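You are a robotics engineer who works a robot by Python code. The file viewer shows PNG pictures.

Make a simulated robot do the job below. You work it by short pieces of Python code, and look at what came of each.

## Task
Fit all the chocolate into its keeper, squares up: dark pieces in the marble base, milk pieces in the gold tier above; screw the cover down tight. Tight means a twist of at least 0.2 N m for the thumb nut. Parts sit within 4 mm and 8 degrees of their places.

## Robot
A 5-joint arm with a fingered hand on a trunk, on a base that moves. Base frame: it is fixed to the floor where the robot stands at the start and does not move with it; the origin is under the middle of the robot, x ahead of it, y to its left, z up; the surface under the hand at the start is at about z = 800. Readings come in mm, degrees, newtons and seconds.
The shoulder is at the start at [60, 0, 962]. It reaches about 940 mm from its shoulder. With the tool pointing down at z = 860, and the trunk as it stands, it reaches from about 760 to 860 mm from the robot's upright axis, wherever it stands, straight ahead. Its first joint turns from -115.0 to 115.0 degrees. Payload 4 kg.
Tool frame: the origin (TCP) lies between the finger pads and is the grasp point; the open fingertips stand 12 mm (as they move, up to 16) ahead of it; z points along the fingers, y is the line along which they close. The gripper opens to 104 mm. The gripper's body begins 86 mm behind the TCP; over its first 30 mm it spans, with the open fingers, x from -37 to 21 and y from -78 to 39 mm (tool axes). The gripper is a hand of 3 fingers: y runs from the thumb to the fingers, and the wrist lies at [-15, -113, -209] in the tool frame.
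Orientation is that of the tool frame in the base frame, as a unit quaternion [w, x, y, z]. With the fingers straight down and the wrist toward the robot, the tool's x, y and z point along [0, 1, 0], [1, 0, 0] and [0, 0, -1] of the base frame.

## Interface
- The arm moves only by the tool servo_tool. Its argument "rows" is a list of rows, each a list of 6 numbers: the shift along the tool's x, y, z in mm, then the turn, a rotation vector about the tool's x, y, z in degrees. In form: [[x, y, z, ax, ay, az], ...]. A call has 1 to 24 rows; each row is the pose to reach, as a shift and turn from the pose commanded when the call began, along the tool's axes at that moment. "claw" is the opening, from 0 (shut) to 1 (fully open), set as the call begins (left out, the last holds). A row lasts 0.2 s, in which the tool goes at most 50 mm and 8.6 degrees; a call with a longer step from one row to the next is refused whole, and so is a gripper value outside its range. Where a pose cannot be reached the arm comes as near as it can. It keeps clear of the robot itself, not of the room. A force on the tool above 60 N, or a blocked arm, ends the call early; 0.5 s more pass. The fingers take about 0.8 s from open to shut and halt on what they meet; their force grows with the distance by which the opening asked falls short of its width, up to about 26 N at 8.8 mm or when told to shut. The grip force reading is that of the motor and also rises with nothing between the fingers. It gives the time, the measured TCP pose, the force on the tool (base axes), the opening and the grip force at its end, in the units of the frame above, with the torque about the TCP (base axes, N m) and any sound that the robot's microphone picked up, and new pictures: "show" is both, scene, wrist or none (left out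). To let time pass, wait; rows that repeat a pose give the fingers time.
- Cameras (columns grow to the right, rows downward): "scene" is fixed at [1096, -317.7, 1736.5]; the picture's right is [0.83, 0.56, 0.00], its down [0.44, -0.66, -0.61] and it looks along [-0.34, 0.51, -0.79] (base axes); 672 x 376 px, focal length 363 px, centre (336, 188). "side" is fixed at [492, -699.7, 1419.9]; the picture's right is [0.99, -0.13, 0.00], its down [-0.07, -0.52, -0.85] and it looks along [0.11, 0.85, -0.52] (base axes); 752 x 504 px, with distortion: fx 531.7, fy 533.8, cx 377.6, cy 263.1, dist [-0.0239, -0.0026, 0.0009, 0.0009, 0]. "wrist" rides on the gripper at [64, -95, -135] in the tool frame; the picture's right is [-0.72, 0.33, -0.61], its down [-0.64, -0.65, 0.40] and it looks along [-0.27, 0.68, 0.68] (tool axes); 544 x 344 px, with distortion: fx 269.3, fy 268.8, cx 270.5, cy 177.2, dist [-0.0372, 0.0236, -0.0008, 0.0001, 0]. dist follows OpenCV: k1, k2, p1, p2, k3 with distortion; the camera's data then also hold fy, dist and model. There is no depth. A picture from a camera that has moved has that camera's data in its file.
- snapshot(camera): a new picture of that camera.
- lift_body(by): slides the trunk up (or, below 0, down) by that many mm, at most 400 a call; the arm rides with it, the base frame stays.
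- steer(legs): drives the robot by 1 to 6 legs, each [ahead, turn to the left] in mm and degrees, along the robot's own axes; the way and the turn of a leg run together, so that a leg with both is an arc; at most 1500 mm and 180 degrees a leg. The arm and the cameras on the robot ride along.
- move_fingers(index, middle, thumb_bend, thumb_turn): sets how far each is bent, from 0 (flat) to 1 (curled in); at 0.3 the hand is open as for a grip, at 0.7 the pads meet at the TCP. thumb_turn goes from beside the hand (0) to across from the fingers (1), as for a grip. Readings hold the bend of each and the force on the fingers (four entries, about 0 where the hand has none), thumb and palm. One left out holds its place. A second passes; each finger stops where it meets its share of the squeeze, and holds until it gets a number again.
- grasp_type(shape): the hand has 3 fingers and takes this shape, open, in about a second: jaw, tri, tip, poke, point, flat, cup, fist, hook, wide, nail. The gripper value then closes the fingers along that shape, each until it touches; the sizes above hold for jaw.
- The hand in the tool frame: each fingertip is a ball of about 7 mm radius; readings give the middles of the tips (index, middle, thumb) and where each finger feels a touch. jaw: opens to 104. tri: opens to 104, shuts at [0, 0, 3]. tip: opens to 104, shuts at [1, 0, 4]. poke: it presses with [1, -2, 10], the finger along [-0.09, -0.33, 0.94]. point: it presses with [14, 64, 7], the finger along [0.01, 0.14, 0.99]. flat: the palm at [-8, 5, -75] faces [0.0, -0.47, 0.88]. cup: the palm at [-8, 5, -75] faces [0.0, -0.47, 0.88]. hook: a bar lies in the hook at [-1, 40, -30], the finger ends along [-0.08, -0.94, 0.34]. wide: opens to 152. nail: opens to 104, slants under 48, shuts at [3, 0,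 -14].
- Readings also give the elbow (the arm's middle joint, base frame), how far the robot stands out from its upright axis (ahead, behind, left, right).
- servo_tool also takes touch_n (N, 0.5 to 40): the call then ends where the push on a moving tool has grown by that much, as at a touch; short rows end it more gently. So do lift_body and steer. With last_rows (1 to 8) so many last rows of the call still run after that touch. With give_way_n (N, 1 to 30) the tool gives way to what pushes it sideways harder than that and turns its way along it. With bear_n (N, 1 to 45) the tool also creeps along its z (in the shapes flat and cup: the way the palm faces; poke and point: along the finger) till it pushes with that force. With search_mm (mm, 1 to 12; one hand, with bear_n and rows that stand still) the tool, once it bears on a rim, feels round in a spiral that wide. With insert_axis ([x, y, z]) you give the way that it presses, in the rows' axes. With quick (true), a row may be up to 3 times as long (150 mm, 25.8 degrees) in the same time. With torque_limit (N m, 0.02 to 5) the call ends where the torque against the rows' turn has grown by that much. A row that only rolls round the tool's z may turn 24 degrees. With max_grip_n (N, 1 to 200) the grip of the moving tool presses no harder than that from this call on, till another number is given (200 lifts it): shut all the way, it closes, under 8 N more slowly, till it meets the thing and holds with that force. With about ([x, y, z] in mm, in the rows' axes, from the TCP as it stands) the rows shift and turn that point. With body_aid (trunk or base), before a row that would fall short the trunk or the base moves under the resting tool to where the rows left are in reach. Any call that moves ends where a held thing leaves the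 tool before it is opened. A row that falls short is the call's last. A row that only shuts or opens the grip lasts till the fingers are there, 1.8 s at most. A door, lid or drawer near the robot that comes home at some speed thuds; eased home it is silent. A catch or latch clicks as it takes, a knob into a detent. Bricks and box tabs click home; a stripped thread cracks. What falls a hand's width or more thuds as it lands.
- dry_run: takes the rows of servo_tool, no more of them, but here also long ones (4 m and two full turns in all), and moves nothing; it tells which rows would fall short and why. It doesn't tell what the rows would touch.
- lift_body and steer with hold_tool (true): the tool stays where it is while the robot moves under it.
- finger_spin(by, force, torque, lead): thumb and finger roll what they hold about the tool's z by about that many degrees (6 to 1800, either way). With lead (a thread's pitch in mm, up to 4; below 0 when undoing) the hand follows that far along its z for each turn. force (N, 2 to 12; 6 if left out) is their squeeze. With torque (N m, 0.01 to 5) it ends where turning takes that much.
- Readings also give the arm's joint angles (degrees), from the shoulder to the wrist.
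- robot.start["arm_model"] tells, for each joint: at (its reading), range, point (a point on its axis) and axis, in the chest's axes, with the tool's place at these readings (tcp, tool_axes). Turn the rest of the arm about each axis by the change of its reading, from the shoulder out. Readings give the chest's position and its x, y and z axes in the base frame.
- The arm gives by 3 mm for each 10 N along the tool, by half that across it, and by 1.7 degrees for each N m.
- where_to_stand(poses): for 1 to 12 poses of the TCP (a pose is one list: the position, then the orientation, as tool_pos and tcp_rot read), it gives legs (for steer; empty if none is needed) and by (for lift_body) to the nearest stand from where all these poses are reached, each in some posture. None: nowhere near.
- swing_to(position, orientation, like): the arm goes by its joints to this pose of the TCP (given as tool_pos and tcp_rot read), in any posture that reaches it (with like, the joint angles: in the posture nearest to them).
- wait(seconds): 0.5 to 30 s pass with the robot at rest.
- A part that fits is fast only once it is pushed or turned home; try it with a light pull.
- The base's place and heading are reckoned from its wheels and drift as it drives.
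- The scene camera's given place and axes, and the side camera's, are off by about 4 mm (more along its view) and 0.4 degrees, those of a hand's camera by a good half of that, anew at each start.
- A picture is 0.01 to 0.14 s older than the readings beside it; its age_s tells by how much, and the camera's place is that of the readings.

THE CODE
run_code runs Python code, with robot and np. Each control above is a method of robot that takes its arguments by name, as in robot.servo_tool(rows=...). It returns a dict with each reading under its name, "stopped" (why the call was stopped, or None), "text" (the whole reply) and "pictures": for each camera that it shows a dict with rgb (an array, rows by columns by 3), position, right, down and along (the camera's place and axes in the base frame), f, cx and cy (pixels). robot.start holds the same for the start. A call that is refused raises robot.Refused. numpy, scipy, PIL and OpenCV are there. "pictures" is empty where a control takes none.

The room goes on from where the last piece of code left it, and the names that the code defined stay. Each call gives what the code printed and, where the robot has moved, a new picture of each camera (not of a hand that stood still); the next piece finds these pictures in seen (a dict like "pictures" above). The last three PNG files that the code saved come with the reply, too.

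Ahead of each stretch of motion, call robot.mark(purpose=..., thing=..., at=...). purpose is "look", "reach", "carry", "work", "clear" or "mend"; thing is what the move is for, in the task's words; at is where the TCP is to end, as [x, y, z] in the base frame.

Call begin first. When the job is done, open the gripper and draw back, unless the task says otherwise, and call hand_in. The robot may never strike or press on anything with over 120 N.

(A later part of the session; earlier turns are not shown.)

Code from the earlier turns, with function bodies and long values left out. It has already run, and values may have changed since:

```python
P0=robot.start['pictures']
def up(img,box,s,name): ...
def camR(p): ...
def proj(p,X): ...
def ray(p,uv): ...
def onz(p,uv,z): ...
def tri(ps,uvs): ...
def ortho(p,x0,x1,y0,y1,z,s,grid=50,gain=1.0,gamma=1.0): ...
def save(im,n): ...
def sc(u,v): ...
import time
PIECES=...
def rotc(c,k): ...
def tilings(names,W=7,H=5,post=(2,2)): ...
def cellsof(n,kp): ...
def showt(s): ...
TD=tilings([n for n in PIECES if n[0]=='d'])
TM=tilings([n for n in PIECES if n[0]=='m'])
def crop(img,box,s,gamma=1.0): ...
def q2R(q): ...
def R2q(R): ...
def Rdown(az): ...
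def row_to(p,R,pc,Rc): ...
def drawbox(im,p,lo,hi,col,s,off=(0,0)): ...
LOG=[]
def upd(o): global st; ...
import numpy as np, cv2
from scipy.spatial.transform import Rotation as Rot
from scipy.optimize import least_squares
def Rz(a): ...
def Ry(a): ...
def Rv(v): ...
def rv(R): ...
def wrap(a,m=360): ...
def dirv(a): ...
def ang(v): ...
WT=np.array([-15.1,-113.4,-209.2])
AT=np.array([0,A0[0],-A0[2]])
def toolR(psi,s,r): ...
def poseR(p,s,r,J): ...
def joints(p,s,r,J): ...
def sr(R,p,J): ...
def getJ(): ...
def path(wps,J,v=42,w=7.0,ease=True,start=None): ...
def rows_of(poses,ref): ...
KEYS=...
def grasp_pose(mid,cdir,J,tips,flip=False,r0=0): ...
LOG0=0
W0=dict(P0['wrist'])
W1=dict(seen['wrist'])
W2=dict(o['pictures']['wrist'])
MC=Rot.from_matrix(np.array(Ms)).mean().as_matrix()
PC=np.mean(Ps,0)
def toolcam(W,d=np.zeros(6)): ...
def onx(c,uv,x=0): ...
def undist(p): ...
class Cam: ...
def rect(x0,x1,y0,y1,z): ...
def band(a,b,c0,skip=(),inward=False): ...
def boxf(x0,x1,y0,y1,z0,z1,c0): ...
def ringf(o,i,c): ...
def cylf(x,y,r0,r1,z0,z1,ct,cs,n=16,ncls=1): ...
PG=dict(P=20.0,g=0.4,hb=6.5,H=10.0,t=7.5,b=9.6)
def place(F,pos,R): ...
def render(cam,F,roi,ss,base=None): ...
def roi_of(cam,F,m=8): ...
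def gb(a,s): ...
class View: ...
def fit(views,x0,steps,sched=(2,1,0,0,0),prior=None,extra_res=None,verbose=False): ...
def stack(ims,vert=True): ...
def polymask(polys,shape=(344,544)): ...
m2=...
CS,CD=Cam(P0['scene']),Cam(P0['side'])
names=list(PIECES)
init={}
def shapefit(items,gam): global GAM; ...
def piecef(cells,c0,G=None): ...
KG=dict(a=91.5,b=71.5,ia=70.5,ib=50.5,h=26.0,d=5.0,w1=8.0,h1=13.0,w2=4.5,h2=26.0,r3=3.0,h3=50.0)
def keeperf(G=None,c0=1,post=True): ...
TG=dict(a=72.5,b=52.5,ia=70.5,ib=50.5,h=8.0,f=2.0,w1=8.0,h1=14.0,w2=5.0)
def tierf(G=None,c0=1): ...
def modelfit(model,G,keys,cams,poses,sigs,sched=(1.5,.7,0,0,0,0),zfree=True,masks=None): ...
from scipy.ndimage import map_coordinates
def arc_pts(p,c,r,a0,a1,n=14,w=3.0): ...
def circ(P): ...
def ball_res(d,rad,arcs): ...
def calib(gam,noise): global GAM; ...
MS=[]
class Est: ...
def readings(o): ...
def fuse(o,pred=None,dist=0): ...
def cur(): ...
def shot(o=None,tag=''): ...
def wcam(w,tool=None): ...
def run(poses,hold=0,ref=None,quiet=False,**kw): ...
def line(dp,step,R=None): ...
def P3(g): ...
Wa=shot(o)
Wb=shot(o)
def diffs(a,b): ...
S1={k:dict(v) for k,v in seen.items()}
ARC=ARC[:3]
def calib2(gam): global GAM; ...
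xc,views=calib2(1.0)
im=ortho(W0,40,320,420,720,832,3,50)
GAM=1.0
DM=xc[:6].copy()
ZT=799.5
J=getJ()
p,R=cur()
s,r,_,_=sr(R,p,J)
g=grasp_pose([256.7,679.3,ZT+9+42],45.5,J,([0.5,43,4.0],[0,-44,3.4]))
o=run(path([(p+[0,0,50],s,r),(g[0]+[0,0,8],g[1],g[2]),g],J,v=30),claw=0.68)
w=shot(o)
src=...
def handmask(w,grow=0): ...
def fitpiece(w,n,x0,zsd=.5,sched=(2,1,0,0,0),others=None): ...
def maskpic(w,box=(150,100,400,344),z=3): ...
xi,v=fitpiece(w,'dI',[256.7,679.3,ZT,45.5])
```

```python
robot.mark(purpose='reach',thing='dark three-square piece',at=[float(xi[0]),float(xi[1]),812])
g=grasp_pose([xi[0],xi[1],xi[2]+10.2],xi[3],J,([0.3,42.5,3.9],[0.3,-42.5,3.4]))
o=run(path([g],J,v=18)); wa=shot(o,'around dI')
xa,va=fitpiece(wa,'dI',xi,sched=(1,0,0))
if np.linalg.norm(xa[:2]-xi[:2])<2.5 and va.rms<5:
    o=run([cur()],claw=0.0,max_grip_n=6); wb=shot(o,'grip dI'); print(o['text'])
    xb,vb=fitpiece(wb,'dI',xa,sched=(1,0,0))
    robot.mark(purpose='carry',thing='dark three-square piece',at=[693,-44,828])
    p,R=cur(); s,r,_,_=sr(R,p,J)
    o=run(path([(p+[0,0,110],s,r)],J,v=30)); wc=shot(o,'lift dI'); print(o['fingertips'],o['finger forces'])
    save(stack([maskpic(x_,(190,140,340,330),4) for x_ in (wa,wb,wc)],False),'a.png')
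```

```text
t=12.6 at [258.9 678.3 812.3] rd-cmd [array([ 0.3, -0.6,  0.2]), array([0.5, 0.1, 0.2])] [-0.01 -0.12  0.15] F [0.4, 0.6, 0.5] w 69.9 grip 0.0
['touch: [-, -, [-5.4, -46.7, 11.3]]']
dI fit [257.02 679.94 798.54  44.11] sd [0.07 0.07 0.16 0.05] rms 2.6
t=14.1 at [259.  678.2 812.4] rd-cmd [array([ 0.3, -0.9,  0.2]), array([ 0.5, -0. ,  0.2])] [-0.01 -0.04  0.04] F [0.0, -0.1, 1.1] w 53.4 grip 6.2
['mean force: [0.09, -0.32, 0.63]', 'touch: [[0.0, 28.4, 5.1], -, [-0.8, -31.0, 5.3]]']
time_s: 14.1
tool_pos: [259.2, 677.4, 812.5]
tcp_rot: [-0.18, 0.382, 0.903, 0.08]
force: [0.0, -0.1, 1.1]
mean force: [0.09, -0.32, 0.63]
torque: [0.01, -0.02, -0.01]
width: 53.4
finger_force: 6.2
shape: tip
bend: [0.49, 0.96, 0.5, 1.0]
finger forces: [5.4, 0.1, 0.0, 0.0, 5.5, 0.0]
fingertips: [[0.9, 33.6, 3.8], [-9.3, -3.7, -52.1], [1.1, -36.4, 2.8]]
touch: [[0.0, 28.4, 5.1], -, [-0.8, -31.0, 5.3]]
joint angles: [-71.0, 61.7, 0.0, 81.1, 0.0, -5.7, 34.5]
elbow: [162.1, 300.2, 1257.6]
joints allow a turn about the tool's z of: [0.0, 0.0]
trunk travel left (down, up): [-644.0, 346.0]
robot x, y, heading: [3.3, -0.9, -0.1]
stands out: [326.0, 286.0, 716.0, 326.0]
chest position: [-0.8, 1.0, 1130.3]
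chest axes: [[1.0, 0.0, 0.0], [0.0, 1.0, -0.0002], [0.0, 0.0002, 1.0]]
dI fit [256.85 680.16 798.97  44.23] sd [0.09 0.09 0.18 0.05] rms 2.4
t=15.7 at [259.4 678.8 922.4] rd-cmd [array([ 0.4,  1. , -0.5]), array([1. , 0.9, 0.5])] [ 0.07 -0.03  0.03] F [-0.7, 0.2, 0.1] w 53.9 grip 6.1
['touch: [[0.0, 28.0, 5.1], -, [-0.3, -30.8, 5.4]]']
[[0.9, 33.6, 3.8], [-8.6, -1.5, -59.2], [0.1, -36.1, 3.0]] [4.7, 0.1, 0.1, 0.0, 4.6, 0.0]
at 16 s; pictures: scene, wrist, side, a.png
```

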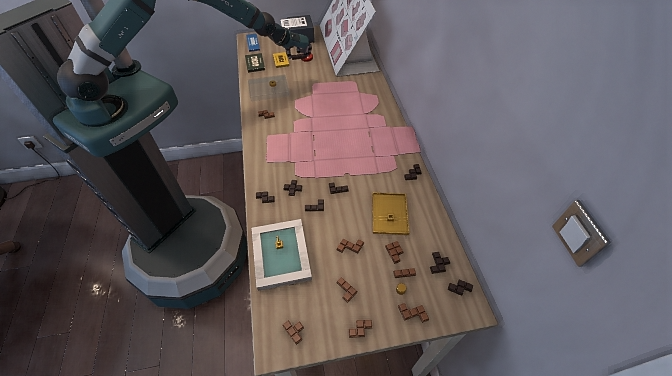

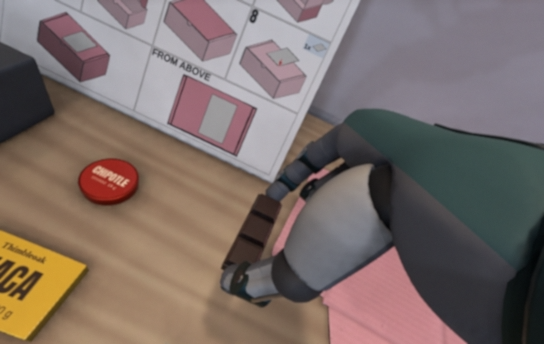

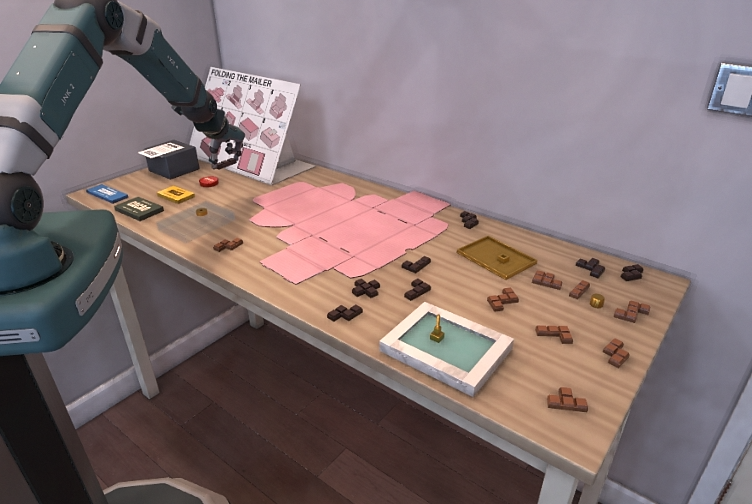

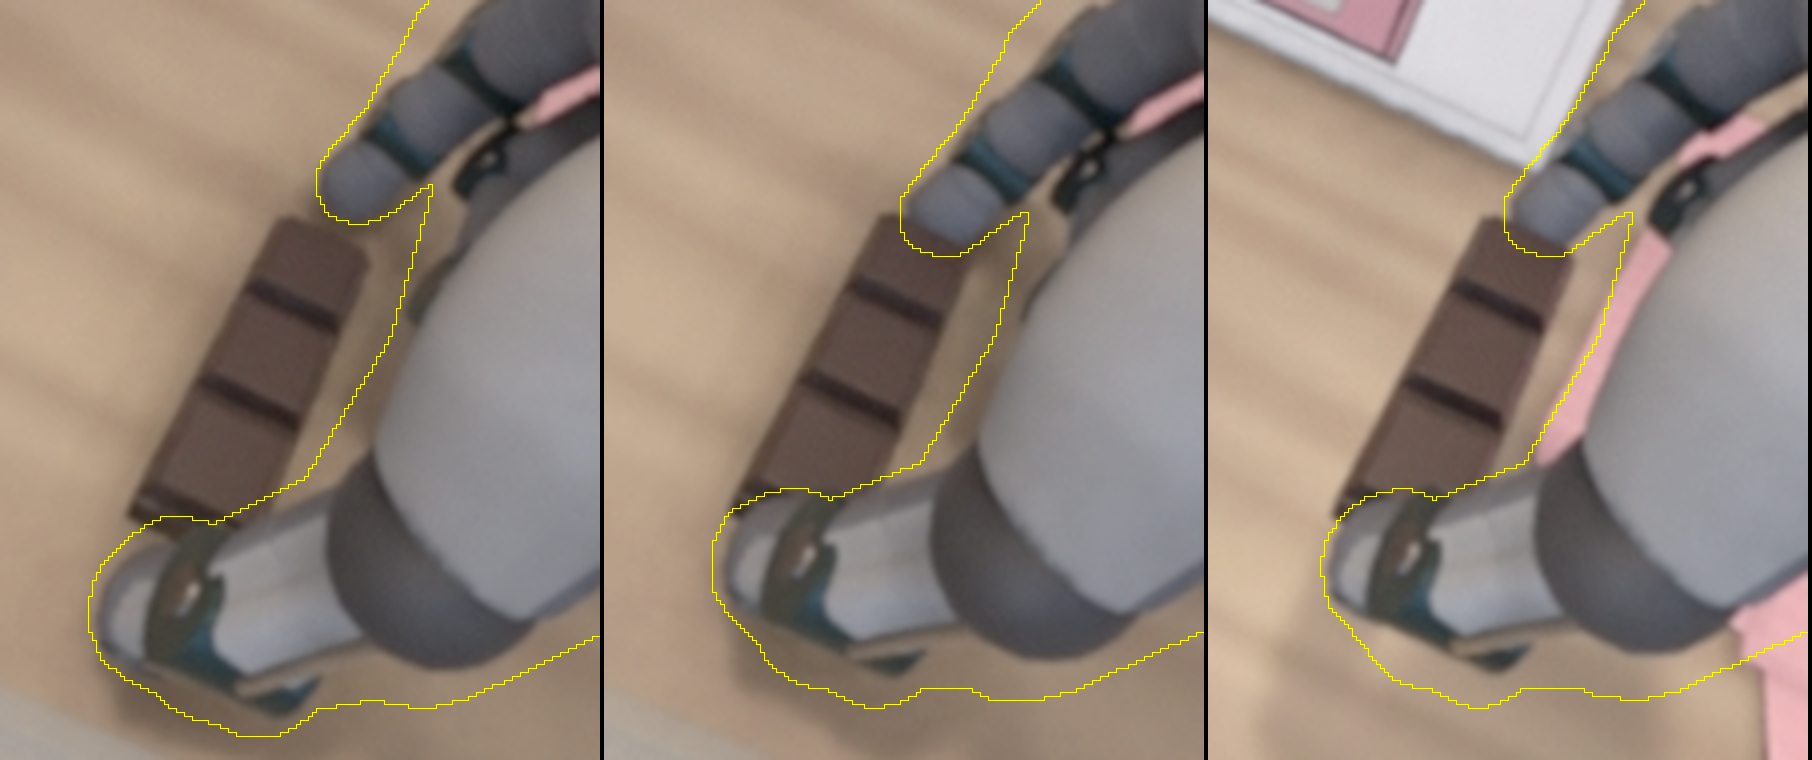

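```python
ZT=799.6
PG.update(g=0.4,hb=8.0,H=12,t=7.4)
def inhand(w,x):
    p,R=w['tool']; return R.T@(x[:3]-p),R.T@Rz(x[3])
HELD=inhand(wb,xb); print(HELD[0],rv(HELD[1]))
# fixed cameras: bundle on piece centres
obs=[]
for n in names:
    c=np.array(PIECES[n]['cells'],float).mean(0)*20
    for ci,(cn,cam) in enumerate((('sc',CS),('sd',CD))):
        xx=init[n][cn]; X=np.r_[xx[:2],806+10]+Rz(xx[2])@np.r_[c,0]; obs.append((names.index(n),ci,cam.uv(X)))
def res(x):
    cs=[CS.moved(x[:6]),CD.moved(x[6:12])]; P=np.c_[x[12:].reshape(-1,2),np.full(16,ZT+10)]
    r=[(cs[ci].uv(P[i])-uv)/.2 for i,ci,uv in obs]
    return np.r_[np.ravel(r),x[:12]/np.tile([3,3,4.5,.3,.3,.3],2),(P[names.index('dI'),:2]-[178.5,693.8])/1.0]
x0=np.r_[np.zeros(12),np.ravel([CS.onz(uv,816)[0,:2] for i,ci,uv in obs if ci==0])]
s_=least_squares(res,x0); xf=s_.x; print(xf[:12].round(2),np.sqrt(np.mean(s_.fun**2)))
DS,DD=xf[:6],xf[6:12]; CSc,CDc=CS.moved(DS),CD.moved(DD)
MAP={}
for n in names:
    d=PIECES[n]; fns=[lambda x,cam=cam:(cam,place(piecef(d['cells'],1),[x[0],x[1],ZT],Rz(x[2]))) for cam in (CSc,CDc)]
    yaw=(init[n]['sc'][2]+init[n]['sd'][2])/2; o_=np.r_[xf[12+2*names.index(n):][:2],0]-Rz(yaw)@np.r_[np.mean(d['cells'],0)*20,0]; x0=[o_[0],o_[1],yaw]
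    vs=[View(f,x0,None,sig=.55,margin=6,near=3,hp=2.5) for f in fns]; MAP[n],_=fit(vs,x0,[.5,.5,1],sched=(0,0,0))
print({n:v.round(1).tolist() for n,v in MAP.items()})
KG.update(a=92.5,b=72.5,ia=70.5,ib=50.5,h=21,d=6,w1=9.3,h1=11,w2=4.7,h2=25,r3=2.8,h3=50.5)
x,views=modelfit(keeperf,KG,['a','b','ia','ib','h','d','w1','h1','w2','h2','r3','h3'],[CSc,CDc],[(700,0,ZT+21,-44)]*2,[.5,.6],zfree=False,sched=(3,1.5,.7,0,0,0))
MAP['K']=x[12:].reshape(2,4).mean(0)[[0,1,3]]
TG.update(a=73,b=53,h=11,f=2.3,w1=9.2,h1=15.8,w2=5.3)
x,views=modelfit(tierf,TG,['a','b','ia','ib','h','f','w1','h1','w2'],[CSc,CDc],[(886,293,ZT,121)]*2,[.5,.6],zfree=False,sched=(3,1.5,.7,0,0,0))
MAP['tier']=x[9:].reshape(2,4).mean(0)[[0,1,3]]
print('table',CSc.onz([sc(1338,872),sc(127,1125),(237,33),(314,29)],ZT).round(0))
```

```text
[-2.48779733 -0.24835829 13.49327707] [115.0823579  114.78849846  23.63353564]
[ 1.3  -0.13  3.19  0.1   0.28 -0.02 -0.21 -1.72 -3.7  -0.22 -0.    0.18] 0.3790863996453091
{'dZ': [509.9, 122.3, 40.7], 'dX': [581.4, 206.9, 29.0], 'dL': [668.8, 170.0, 34.8], 'dJ': [695.6, 269.6, 44.5], 'dW': [869.7, 454.7, 39.9], 'dF': [1081.9, 226.8, 43.3], 'dS': [1142.5, 177.4, 9.1], 'dI': [179.3, 691.8, 51.0], 'mN': [849.4, 131.2, 3.7], 'mP': [945.3, 189.9, -34.6], 'mI': [1017.9, 143.9, 41.3], 'mM': [1086.3, 58.7, 53.4], 'mJ': [888.1, 25.4, -10.3], 'mS': [984.1, -70.0, 35.9], 'mT': [858.5, -151.9, -16.7], 'mZ': [256.7, 421.2, 52.1]}
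{'a': (93.71, 0.06), 'b': (73.56, 0.06), 'ia': (70.59, 0.06), 'ib': (50.53, 0.07), 'h': (21.46, 0.24), 'd': (5.46, 0.24), 'w1': (9.34, 0.12), 'h1': (10.32, 0.39), 'w2': (4.62, 0.16), 'h2': (24.9, 0.61), 'r3': (3.06, 0.19), 'h3': (50.92, 0.57)} [[699.61   1.08 820.6  -44.11]
 [702.52   4.24 820.6  -44.14]]
{'a': (73.36, 0.14), 'b': (53.37, 0.15), 'ia': (70.72, 0.17), 'ib': (50.41, 0.19), 'h': (10.28, 0.16), 'f': (2.37, 0.25), 'w1': (9.29, 0.21), 'h1': (15.26, 0.23), 'w2': (5.44, 0.29)} [[889.71 296.38 799.6  121.12]
 [888.49 294.53 799.6  121.11]]
table [[1277.  153.  800.]
 [ 846. -274.  800.]
 [-225.  807.  800.]
 [  62. 1046.  800.]]
at 16 s; pictures: none, as the robot has not moved
```

```python
for z in (180,220,260): print(z,CSc.onz(np.array([(443,755),(586,632),(392,712),(370,765),(527,872),(728,680),(612,588)])/3-.33,z)[:,:2].round(0).tolist())
for z in (1150,1200,1250): print(z,CSc.onz(np.array([(212,70),(266,98),(20,215)])/3-.33,z)[:,:2].round(0).tolist())
print(tri([S1['scene'],S1['side']],[(176,92),(113,214)]),tri([S1['scene'],S1['side']],[(103,157),(45,352)]))
src=r'''
TN=44.7
def UV(P):
    P=np.asarray(P,float); return np.stack([P[...,:2]@dirv(TN-90)[:2],P[...,:2]@dirv(TN)[:2]],-1)
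OM=np.zeros(3)   # map -> odometry: turn OM[2] about the origin, then shift
def m2o(x): return np.r_[(Rz(OM[2])@np.r_[x[:2],0])[:2]+OM[:2],x[2]+OM[2]]
def o2m(x): return np.r_[(Rz(-OM[2])@np.r_[np.asarray(x[:2])-OM[:2],0])[:2],x[2]-OM[2]]
def relocal(name,xo,useyaw=True):
    m=MAP[name]
    if useyaw: OM[2]=wrap(xo[2]-m[2])
    OM[:2]=np.asarray(xo[:2])-(Rz(OM[2])@np.r_[m[:2],0])[:2]
def basepose():
    h=np.mean([l['robot x, y, heading'][2] for l in LOG[LOG0:]]); Jn=getJ(); return o2m(np.r_[Jn[:2]-60*dirv(h)[:2],h])
def drivepath(b,legs,n=8):
    out=[np.array(b,float)]
    for d,t in legs:
        x,y,h=out[-1]; f=np.arange(1,n+1)/n; th=np.radians(t*f); c=d*f*np.sinc(th/2/np.pi); a=np.radians(h)+th/2
        out+=list(np.c_[x+c*np.cos(a),y+c*np.sin(a),h+t*f])
    return np.array(out)
def bodypts(B,pts):
    c,s=np.cos(np.radians(B[:,2:3])),np.sin(np.radians(B[:,2:3])); pts=np.asarray(pts,float)
    return np.stack([B[:,:1]+c*pts[:,0]-s*pts[:,1],B[:,1:2]+s*pts[:,0]+c*pts[:,1]],-1)
COL=[(-95,165),(-95,-165),(-225,165),(-225,-165)]
def clear(B,hand):
    """least margins: column to table, base to legs and walls, hand to wall and sign"""
    uv=UV(bodypts(B,COL)); m1=408-uv[...,1].max()
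    c=UV(B); m2=min(np.hypot(c[:,0]-755,c[:,1]-445).min()-330,c[:,0].min()+760-330,c[:,1].min()+260,1000-c[:,0].max())
    h=UV(bodypts(B,[hand]))[:,0]; m3=min(1030-80-h[:,1].max(),h[:,0].min()+760-120,np.maximum(h[:,0]+280-90,800-90-h[:,1]).min())+40
    return m1,m2,m3
def plan_drive(W,psi,rho,rho_pref=None,keepA=None,tol=0,want_h=None,margin=55,top=3,wr=.25):
    """bring the first axis onto the ray from wrist point W against azimuth psi (map frame); rho: range of wrist radii"""
    b=basepose(); p,_=cur(); hand=(Rz(-b[2])@np.r_[o2m(np.r_[p[:2],0])[:2]-b[:2],0])[:2]; arm=ang(hand-[60,0]); out=[]
    def close(b1,Q):
        # one arc that takes the first axis to Q
        q=(Rz(-b1[2])@np.r_[Q-b1[:2],0])[:2]
        if abs(q[1])<1e-6: return (q[0]-60,0.)
        Rr=(q@q-3600)/(2*q[1]); t=wrap(ang(q-[0,Rr])-ang(np.array([60,-Rr]))); return (Rr*np.radians(t),t)
    firsts=[None]+[(0,t) for t in range(-90,91,10) if t]+[(d,t) for d in (-400,-300,-200,-120,-60,60,120,200,300,400) for t in range(-60,61,10)]
    for dp in (np.linspace(-tol,tol,5) if tol else [0]):
      for r in np.linspace(rho[0],rho[1],9):
        Q=np.asarray(W[:2])-r*dirv(psi+dp)[:2]
        for f in firsts:
            b1=b if f is None else drivepath(b,[f],1)[-1]; legs=([] if f is None else [f])+[close(b1,Q)]
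            hf=b[2]+sum(l[1] for l in legs)
            if abs(wrap(psi+dp-hf))>104 or abs(legs[-1][0])>1400: continue
            cost=sum(np.hypot(l[0],3.5*l[1]) for l in legs)+90*(len(legs)-1)+(wr*abs(r-rho_pref) if rho_pref else 0)+abs(dp)*12+1.0*abs(wrap(psi+dp-hf-arm))
            if len(legs)==2 and legs[0][0]*legs[1][0]<0: cost+=100
            if want_h is not None: cost+=2.5*abs(wrap(hf-want_h))
            out.append((cost,legs,r,dp))
    out.sort(key=lambda t:t[0]); good=[]
    for c,legs,r,dp in out:
        B=drivepath(b,legs); m=clear(B[1:],hand)
        if min(m)>=margin:
            good.append([[round(float(a),1) for a in l] for l in legs]); Jf=bodypts(B[-1:],[(60,0)])[0,0]
            print('cost %d'%c,good[-1],'rho %d'%r,'dpsi %.1f'%dp,'J uv',UV(Jf).round(),'heading %.0f'%B[-1,2],'margins',np.round(m))
            if len(good)>=top: break
    return good[0] if good else None
def drive(legs):
    global LOG0,J
    o=robot.steer(legs=legs); LOG0=len(LOG); upd(o); fuse(dict(o,pictures={})); J=getJ()
    print('t=%.1f'%o['time_s'],'drove',legs,'stopped',o['stopped'],'base',o['robot x, y, heading'],'w',o['width'],'grip',o['finger_force'])
    extra=[l for l in o['text'].split('\n') if l.split(':')[0] not in KEYS and not l.startswith('joints allow')]
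    if extra: print(extra)
    return o
def target(n,K,zf,bias=(0,0)):
    """pose of piece n in a pocket whose middle and turn are K; zf: floor height"""
    k,(i,j)=(TD if n[0]=='d' else TM)[0][n]
    P=np.r_[K[:2],0]+Rz(K[2])@np.array([(i-3)*20+bias[0],(j-2)*20+bias[1],0]); return np.r_[P[:2],zf,K[2]+90*k]
def tool_for(x,held):
    R=Rz(x[3])@held[1].T; return x[:3]-R@held[0],R
def ray_for(p,R,flip=False): return p+R@WT,ang(R@AT)+(180 if flip else 0)
'''
open('kin.py','a').write(src); exec(src)
xt=target('dI',MAP['K'],815.5); print(xt); pt,Rt=tool_for(xt,HELD); Wt,psi=ray_for(pt,Rt); print(pt,psi,basepose())
t0=time.time(); legs=plan_drive(Wt,psi,(300,620),420,top=5); print(time.time()-t0)
```

```text
180 [[-98.0, -130.0], [-87.0, 160.0], [-230.0, -125.0], [-179.0, -206.0], [162.0, -187.0], [181.0, 224.0], [-119.0, 252.0]]
220 [[-67.0, -135.0], [-57.0, 148.0], [-196.0, -130.0], [-146.0, -208.0], [186.0, -191.0], [205.0, 210.0], [-88.0, 237.0]]
260 [[-37.0, -140.0], [-26.0, 136.0], [-162.0, -135.0], [-113.0, -211.0], [210.0, -194.0], [228.0, 197.0], [-57.0, 222.0]]
1150 [[-198.0, 139.0], [-103.0, 138.0], [-106.0, -104.0]]
1200 [[-87.0, 100.0], [-0.0, 99.0], [-3.0, -122.0]]
1250 [[24.0, 61.0], [103.0, 60.0], [100.0, -140.0]]
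(array([ 139.14002815,  187.12383077, 1008.32213293]), [array([-0.93, -1.64]), array([2.24, 2.43])]) (array([111.55596004, -95.76582308, 940.08391519]), [array([-0.7 , -1.21]), array([2.09, 2.05])])
[687.57488638 -39.9787162  815.5        -44.12371517]
[685.6314966  -42.18403719 828.90444475] -17.355087121458507 [-0.61111111  0.85555556 -0.1       ]
cost 334 [[138.6, 38.9]] rho 380 dpsi 0.0 J uv [ 63. 183.] heading 39 margins [362. 273.  89.]
cost 336 [[167.9, 29.2]] rho 340 dpsi 0.0 J uv [ 99. 201.] heading 29 margins [311. 276.  93.]
cost 356 [[200.2, 21.5]] rho 300 dpsi 0.0 J uv [134. 220.] heading 21 margins [265. 278.  77.]
cost 416 [[60.0, 20.0], [77.6, 16.7]] rho 380 dpsi 0.0 J uv [ 63. 183.] heading 37 margins [355. 266.  96.]
cost 417 [[60.0, 30.0], [75.7, -0.2]] rho 380 dpsi 0.0 J uv [ 63. 183.] heading 30 margins [332. 266. 104.]
0.12983155250549316
at 16 s; pictures: none, as the robot has not moved
```

```python
src=r'''
def place_pose(x,held,flip=False,wy=6.0):
    """tool pose that puts the held piece at x (odometry), with true turn and least tilt"""
    pt,Rt=tool_for(x,held); s,r,_,_=sr(Rt,pt,J); Rd=Rz(x[3])
    def f(q):
        R,_=poseR(q[:3],q[3],q[4],J); e=rv(R@held[1]@Rd.T)
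        return np.r_[(q[:3]+R@(held[0]+held[1]@held[2])-x[:3]-Rd@held[2])*10,e[0],e[1],e[2]*wy]
    q=least_squares(f,np.r_[pt,s,r]); e=q.fun[3:]/[1,1,wy]
    return (q.x[:3],q.x[3],q.x[4]),e
def com(n): return np.r_[np.mean(PIECES[n]['cells'],0)*20,0]
'''
open('kin.py','a').write(src); exec(src)
HELD=inhand(wb,xb)+(com('dI'),)
robot.mark(purpose='carry',thing='dark three-square piece',at=[686,-42,829])
o=drive([[167.9,29.2]]); print(o['text'])
Ko=m2o(MAP['K']); xt=target('dI',Ko,815.5); g,e=place_pose(xt+[0,0,55,0],HELD); print(g,e,joints(*g,J))
p,R=cur(); s,r,_,_=sr(R,p,J)
ps=path([(g[0]+[0,0,40],g[1],g[2]),g],J); print(len(ps),np.array([q[0] for q in ps]).round()[::3])
```

```text
t=18.7 drove [[167.9, 29.2]] stopped stopped in leg 1: the held thing left the tool; the commanded pose is now the measured one base [160.8, 37.4, 28.9] w 0.0 grip 0.1
['heard: thud', 'stopped in leg 1: the held thing left the tool; the commanded pose is now the measured one']
time_s: 18.7
tool_pos: [58.2, 760.2, 923.5]
tcp_rot: [-0.194, 0.144, 0.97, 0.032]
force: [-0.2, 0.1, -0.1]
torque: [0.0, -0.03, -0.05]
width: 0.0
finger_force: 0.1
shape: tip
bend: [0.68, 0.93, 0.69, 1.0]
finger forces: [0.0, 0.1, 0.0, 0.0, 0.1, 0.0]
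fingertips: [[1.4, 4.9, 4.6], [-9.2, -3.1, -46.8], [0.4, -9.9, 2.8]]
joint angles: [-71.1, 48.5, 0.0, 85.1, 0.0, 3.4, 34.6]
elbow: [165.0, 343.3, 1323.0]
trunk travel left (down, up): [-644.0, 346.0]
robot x, y, heading: [160.8, 37.4, 28.9]
stands out: [325.0, 286.0, 700.0, 326.0]
chest position: [160.9, 39.7, 1131.2]
chest axes: [[0.8762, 0.4819, 0.0], [-0.4819, 0.8762, -0.0003], [-0.0001, 0.0002, 1.0]]
heard: thud
stopped in leg 1: the held thing left the tool; the commanded pose is now the measured one
(array([685.61481401, -42.23962074, 883.89280196]), np.float64(137.0290624006539), np.float64(35.0095120623815)) [ 0.23580242 -0.07200733  0.00590399] [-17.08449435  31.25351216 133.3154171  -27.53986685  35.00951206]
32 [[ 79. 761. 924.]
 [202. 755. 924.]
 [322. 726. 924.]
 [435. 675. 924.]
 [535. 604. 924.]
 [620. 514. 924.]
 [683. 408. 924.]
 [723. 291. 924.]
 [735. 168. 924.]
 [719.  46. 924.]
 [686. -42. 898.]]
at 19 s; pictures: scene, wrist, side
```

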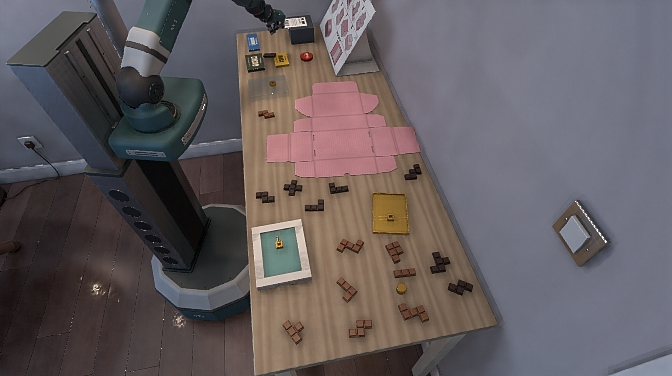

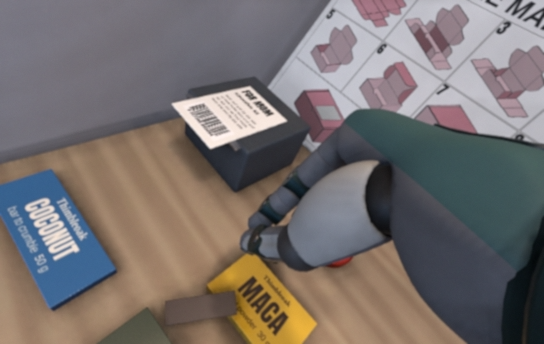

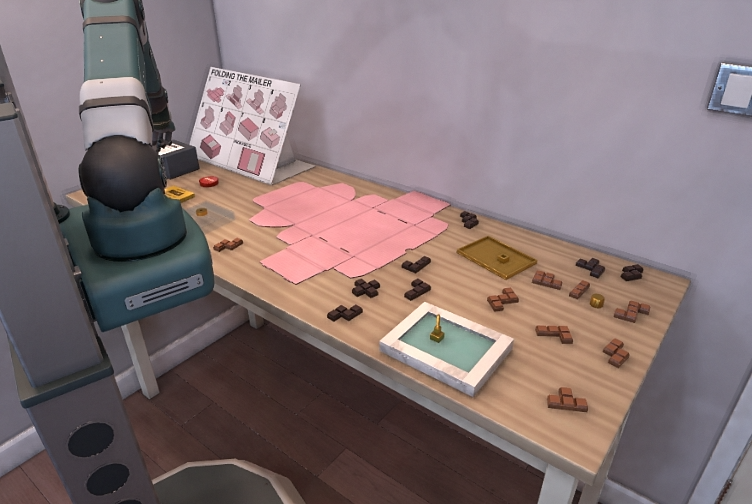

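```python
src=r'''
def fitheld(w,n,held,sd=(3,3,3,5,5,5),sched=(1,0,0,0),static=None,zlock=None):
    """6-dof change of the held piece about its middle, in the piece's own axes"""
    cam=wcam(w); p,R=w['tool']; c=held[2]; F=[(v-c,k) for v,k in piecef(PIECES[n]['cells'],1)]
    P0_=p+R@(held[0]+held[1]@c); R0_=R@held[1]
    fn=lambda x:(cam,place(F,P0_+R0_@x[:3],R0_@Rv(x[3:6])))
    x0=np.zeros(6); v=View(fn,x0,handmask(w),sig=.9,static=static); x,s=fit([v],x0,[.3,.3,.3,1,1,.5],sched=sched,prior=(x0,sd))
    Rn=held[1]@Rv(x[3:]); tn=held[0]+held[1]@c+held[1]@x[:3]-Rn@c
    print('held',n,x.round(2),'sd',s.round(2),'rms %.1f'%v.rms); return (tn,Rn,c),v
'''
open('vis.py','a').write(src); exec(src)
for w_ in (wa,wb,wc): h_,v=fitheld(w_,'dI',HELD)
for w_ in (wa,wb,wc): h_,v=fitheld(w_,'dI',HELD,sd=(3,.2,3,.1,3,3))
wd=shot(None,'fallen'); S2={k:dict(v) for k,v in seen.items()}
save(stack([crop(wd['rgb'],(90,230,340,344),5,.7),stack([crop(S2['scene']['rgb'],(235,30,325,85),10,.7),crop(P0['scene']['rgb'],(235,30,325,85),10,.7)],False)]),'a.png')
```

```text
held dI [ 0.67 -0.56 -1.45 -0.25 -0.83 -0.06] sd [0.08 0.06 0.11 0.42 0.17 0.05] rms 2.4
held dI [ 0.65 -0.07 -1.07 -0.25 -0.6   0.02] sd [0.12 0.07 0.15 0.46 0.22 0.05] rms 2.4
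held dI [ 1.35 -0.28 -2.87 -1.61 -1.29 -0.02] sd [0.1  0.05 0.13 0.37 0.19 0.04] rms 3.1
held dI [ 0.62 -0.51 -1.34  0.01 -0.84 -0.02] sd [0.08 0.02 0.11 0.1  0.17 0.05] rms 2.5
held dI [ 0.67 -0.03 -1.09 -0.02 -0.6   0.02] sd [0.11 0.02 0.15 0.1  0.21 0.05] rms 2.4
held dI [ 1.34 -0.08 -2.84 -0.05 -1.4   0.02] sd [0.08 0.02 0.11 0.1  0.19 0.04] rms 3.2
at 20 s; pictures: a.png
```

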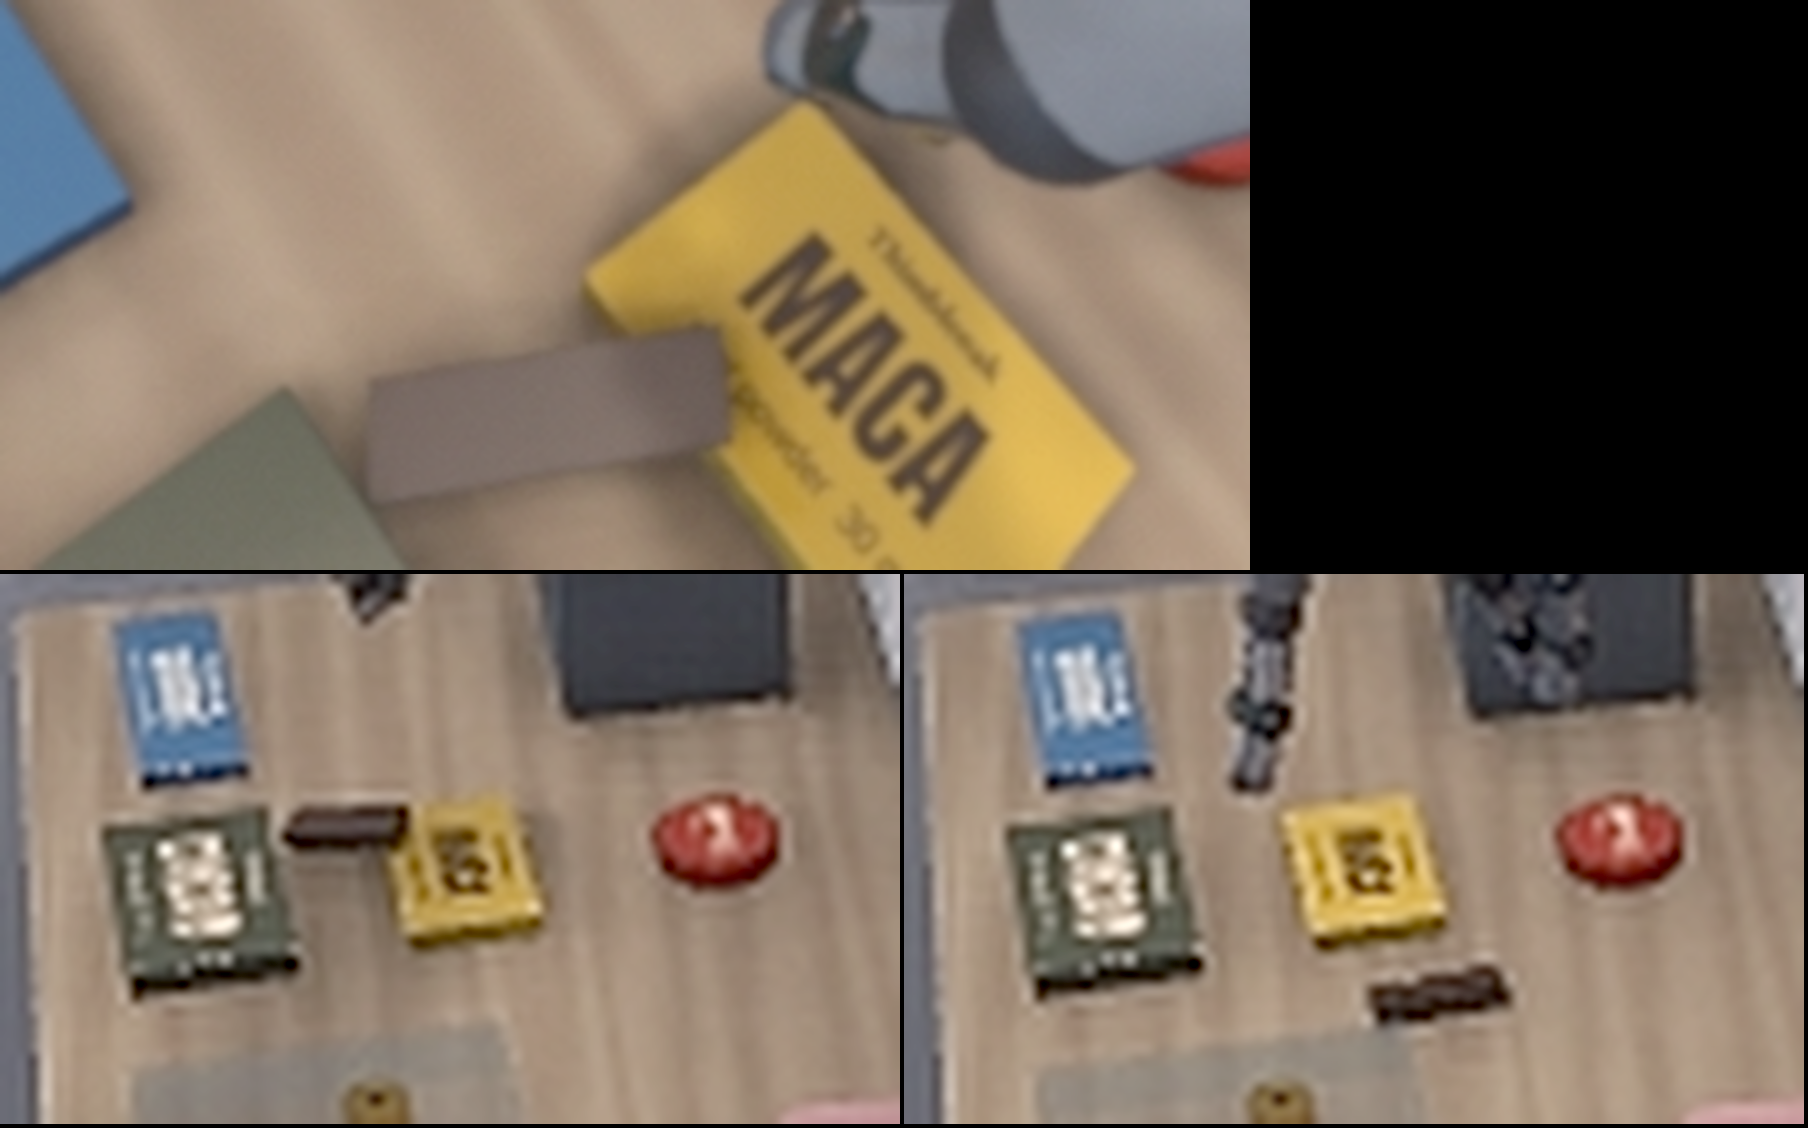

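```python
def shift(a,b,poly):
    A=np.log(undist(a).mean(2)+5);B=np.log(undist(b).mean(2)+5); m=~polymask([poly]); ys,xs=np.nonzero(m)
    def f(q): return map_coordinates(B,[ys+q[1],xs+q[0]],order=3)*q[2]+q[3]+q[4]*(xs-xs.mean())+q[5]*(ys-ys.mean())-A[ys,xs]
    s=least_squares(f,[0,0,1,0,0,0]); return s.x[:2].round(2)
cam=wcam(wb); 
def pp(P): return np.round(cam.uv(np.array(P,float)@Rz(xb[3]).T+xb[:3])).astype(int)
for nm,poly in (('groove far',pp([(3,-5,12),(17,-5,12),(17,5,12),(3,5,12)])),('groove near',pp([(-17,-5,12),(-3,-5,12),(-3,5,12),(-17,5,12)])),('index',[(276,184),(288,172),(297,180),(283,191)]),('thumb',[(229,272),(250,266),(255,290),(236,293)]),('palm',[(360,170),(395,165),(395,230),(365,215)])):
    print(nm,'a->b',shift(wa,wb,poly) if 'gro' in nm or nm=='palm' else None,'b->c',shift(wb,wc,poly))
X=xb[:3]+[0,0,12]; print('px per mm down',(cam.uv(X-[0,0,1])-cam.uv(X)).round(2),'along',(cam.uv(X+dirv(xb[3]))-cam.uv(X)).round(2))
for l in LOG[-6:]: print(l['time_s'],l['width'],l['finger_force'],l['bend'],l['finger forces'],l['fingertips'],l.get('touch'))
```

```text
groove far a->b [-0.   -0.38] b->c [0.04 0.32]
groove near a->b [0. 0.] b->c [-0.01  0.76]
index a->b None b->c [0.35 0.26]
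thumb a->b None b->c [ 0.   -0.24]
palm a->b [-0.11  0.07] b->c [-0.    0.99]
px per mm down [-0.4   0.76] along [ 0.56 -1.21]
9.7 73.3 0.1 [0.42, 0.93, 0.43, 1.0] [0.9, 0.0, 0.0, 0.0, 0.3, 0.0] [[0.1, 42.9, 4.1], [-8.9, -4.6, -47.2], [0.2, -44.0, 3.1]] [[-5.6, 46.9, 11.4], None, None]
11.2 69.9 0.1 [0.43, 0.93, 0.43, 1.0] [0.0, 0.1, 0.0, 0.0, 0.1, 0.0] [[0.2, 42.8, 3.6], [-8.9, -4.6, -47.2], [0.5, -42.6, 3.2]] None
12.6 69.9 0.0 [0.43, 0.93, 0.43, 1.0] [0.0, 0.0, 0.0, 0.1, 0.5, 0.1] [[0.2, 42.8, 3.6], [-8.9, -4.6, -47.2], [0.5, -42.6, 3.2]] [None, None, [-5.4, -46.7, 11.3]]
14.1 53.4 6.2 [0.49, 0.96, 0.5, 1.0] [5.4, 0.1, 0.0, 0.0, 5.5, 0.0] [[0.9, 33.6, 3.8], [-9.3, -3.7, -52.1], [1.1, -36.4, 2.8]] [[0.0, 28.4, 5.1], None, [-0.8, -31.0, 5.3]]
15.7 53.9 6.1 [0.5, 1.0, 0.49, 1.0] [4.7, 0.1, 0.1, 0.0, 4.6, 0.0] [[0.9, 33.6, 3.8], [-8.6, -1.5, -59.2], [0.1, -36.1, 3.0]] [[0.0, 28.0, 5.1], None, [-0.3, -30.8, 5.4]]
18.7 0.0 0.1 [0.68, 0.93, 0.69, 1.0] [0.0, 0.1, 0.0, 0.0, 0.1, 0.0] [[1.4, 4.9, 4.6], [-9.2, -3.1, -46.8], [0.4, -9.9, 2.8]] None
at 20 s; pictures: none, as the robot has not moved
```

```python
cam=wcam(wd); q=cam.onz([(166,313),(236,304)],815); print(q.round(1))
a=cam.onz([(166,313)],811)[0]; b=cam.onz([(236,304)],823)[0]; print(a,b,np.linalg.norm(a-b))
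def flipR(yaw,pit,rol): return Rz(yaw)@Ry(-pit)@Rot.from_euler('x',180+rol,degrees=True).as_matrix()
def fullpiece(cells,c0):
    F=piecef(cells,c0); g=PG['g']; S=set(cells)
    for (i,j) in S:
        nb=[(i,j-1) in S,(i+1,j) in S,(i,j+1) in S,(i-1,j) in S]; x,y=i*20,j*20
        F.append((rect(x-10+(0 if nb[3] else g),x+10-(0 if nb[1] else g),y-10+(0 if nb[0] else g),y+10-(0 if nb[2] else g),0)[::-1],c0+14))
    return F
FI=fullpiece(PIECES['dI']['cells'],1)
def fitfallen(w,x0,sd=[10,10,3,10,6,6],sched=(2,1,0,0,0)):
    cam=wcam(w)
    fn=lambda x:(cam,place(FI,x[:3],flipR(*x[3:6]))+place(boxf(-48.1,48.1,-28,28,0,9.3,20),[x[6],x[7],x[9]],Rz(x[8])))
    v=View(fn,x0,handmask(w),sig=.9); x,s=fit([v],x0,[.3,.3,.4,.5,1,1,.3,.3,.3,.3],sched=sched,prior=(x0,list(sd)+[10,10,5,.5])); print(x.round(2),s.round(2),v.rms); return x,v
m=(a+b)/2
xf_,v=fitfallen(wd,np.r_[m,ang(b-a),11,0,95.3,749.5,-42,ZT])
save(stack([v.pic(3),maskpic(wd)]),'a.png')
print((np.array([[-29.6,-9.6,0],[-29.6,9.6,0],[29.6,-9.6,0],[29.6,9.6,0],[-27.4,-7.4,12],[-27.4,7.4,12],[27.4,-7.4,12],[27.4,7.4,12]])@flipR(*xf_[3:6]).T+xf_[:3]).round(1))
print('green',cam.onz([(148,307),(172,344),(100,344)],812).round(0),J)
```

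```text
[[  9.4 729.4 815. ]
 [ 65.9 744.1 815. ]]
[  9.21496409 730.26928892 811.        ] [ 64.5610842  741.82761509 823.        ] 57.79954942907188
[ 36.67 735.58 822.52  16.38  -5.13 -24.96  92.47 748.83 -41.35 799.03] [0.33 0.35 1.23 0.42 1.64 1.77 0.07 0.09 0.1  0.21] 4.085833195315948
[[  5.6 735.5 821.1]
 [ 11.2 719.  829.2]
 [ 62.2 752.1 815.8]
 [ 67.8 735.6 823.9]
 [  8.8 729.1 811. ]
 [ 13.1 716.4 817.3]
 [ 61.2 744.5 806.1]
 [ 65.5 731.8 812.3]]
green [[ -6. 733. 812.]
 [ 20. 709. 812.]
 [-30. 704. 812.]] [ 213.42787162   68.696943   1131.2       ]
at 20 s; pictures: a.png
```

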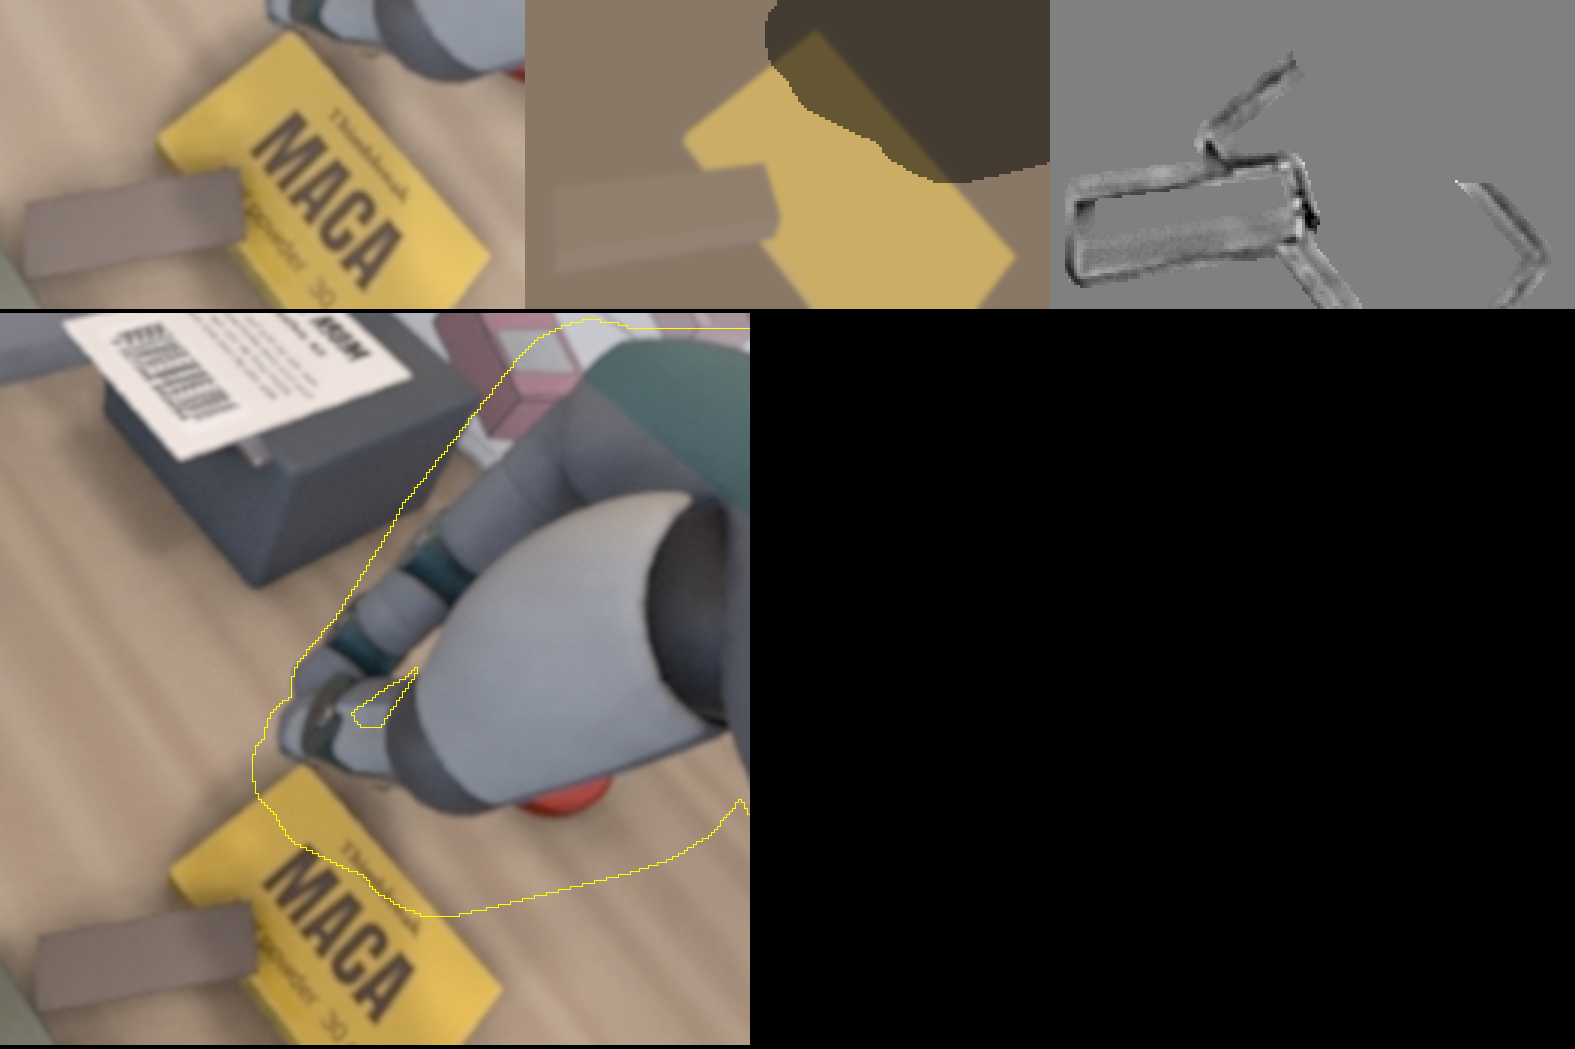

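```python
robot.mark(purpose='mend',thing='dark three-square piece',at=[56,740,821])
TIPN=([0.5,17,4.3],[0.3,-18,3.3])
g=grasp_pose([56,740,817+38],103,J,TIPN); print(g,joints(*g,J))
o=run(path([g],J,v=30),claw=0.36); we=shot(o,'over fallen'); print(o['fingertips'])
save(stack([crop(we['rgb'],(130,170,330,344),5,.7),maskpic(we)],False),'a.png')
```

```text
(array([ 56.26745507, 740.46095636, 858.81654125]), np.float64(141.33662671164086), np.float64(-0.912108607485162)) [101.96045734  54.84901305  81.57755561   4.91005805  -0.91210861]
t=21.6 at [ 55.9 740.9 859.5] rd-cmd [array([-0.8, -0.2,  0.6]), array([-0.3,  1.3,  1.2])] [ 0.22  0.05 -0.11] F [-0.7, 0.2, -0.7] w 34.3 grip 0.0
[[-0.1, 24.6, 4.7], [-9.2, -3.1, -46.8], [-0.3, -27.1, 3.2]]
at 22 s; pictures: scene, wrist, side, a.png
```

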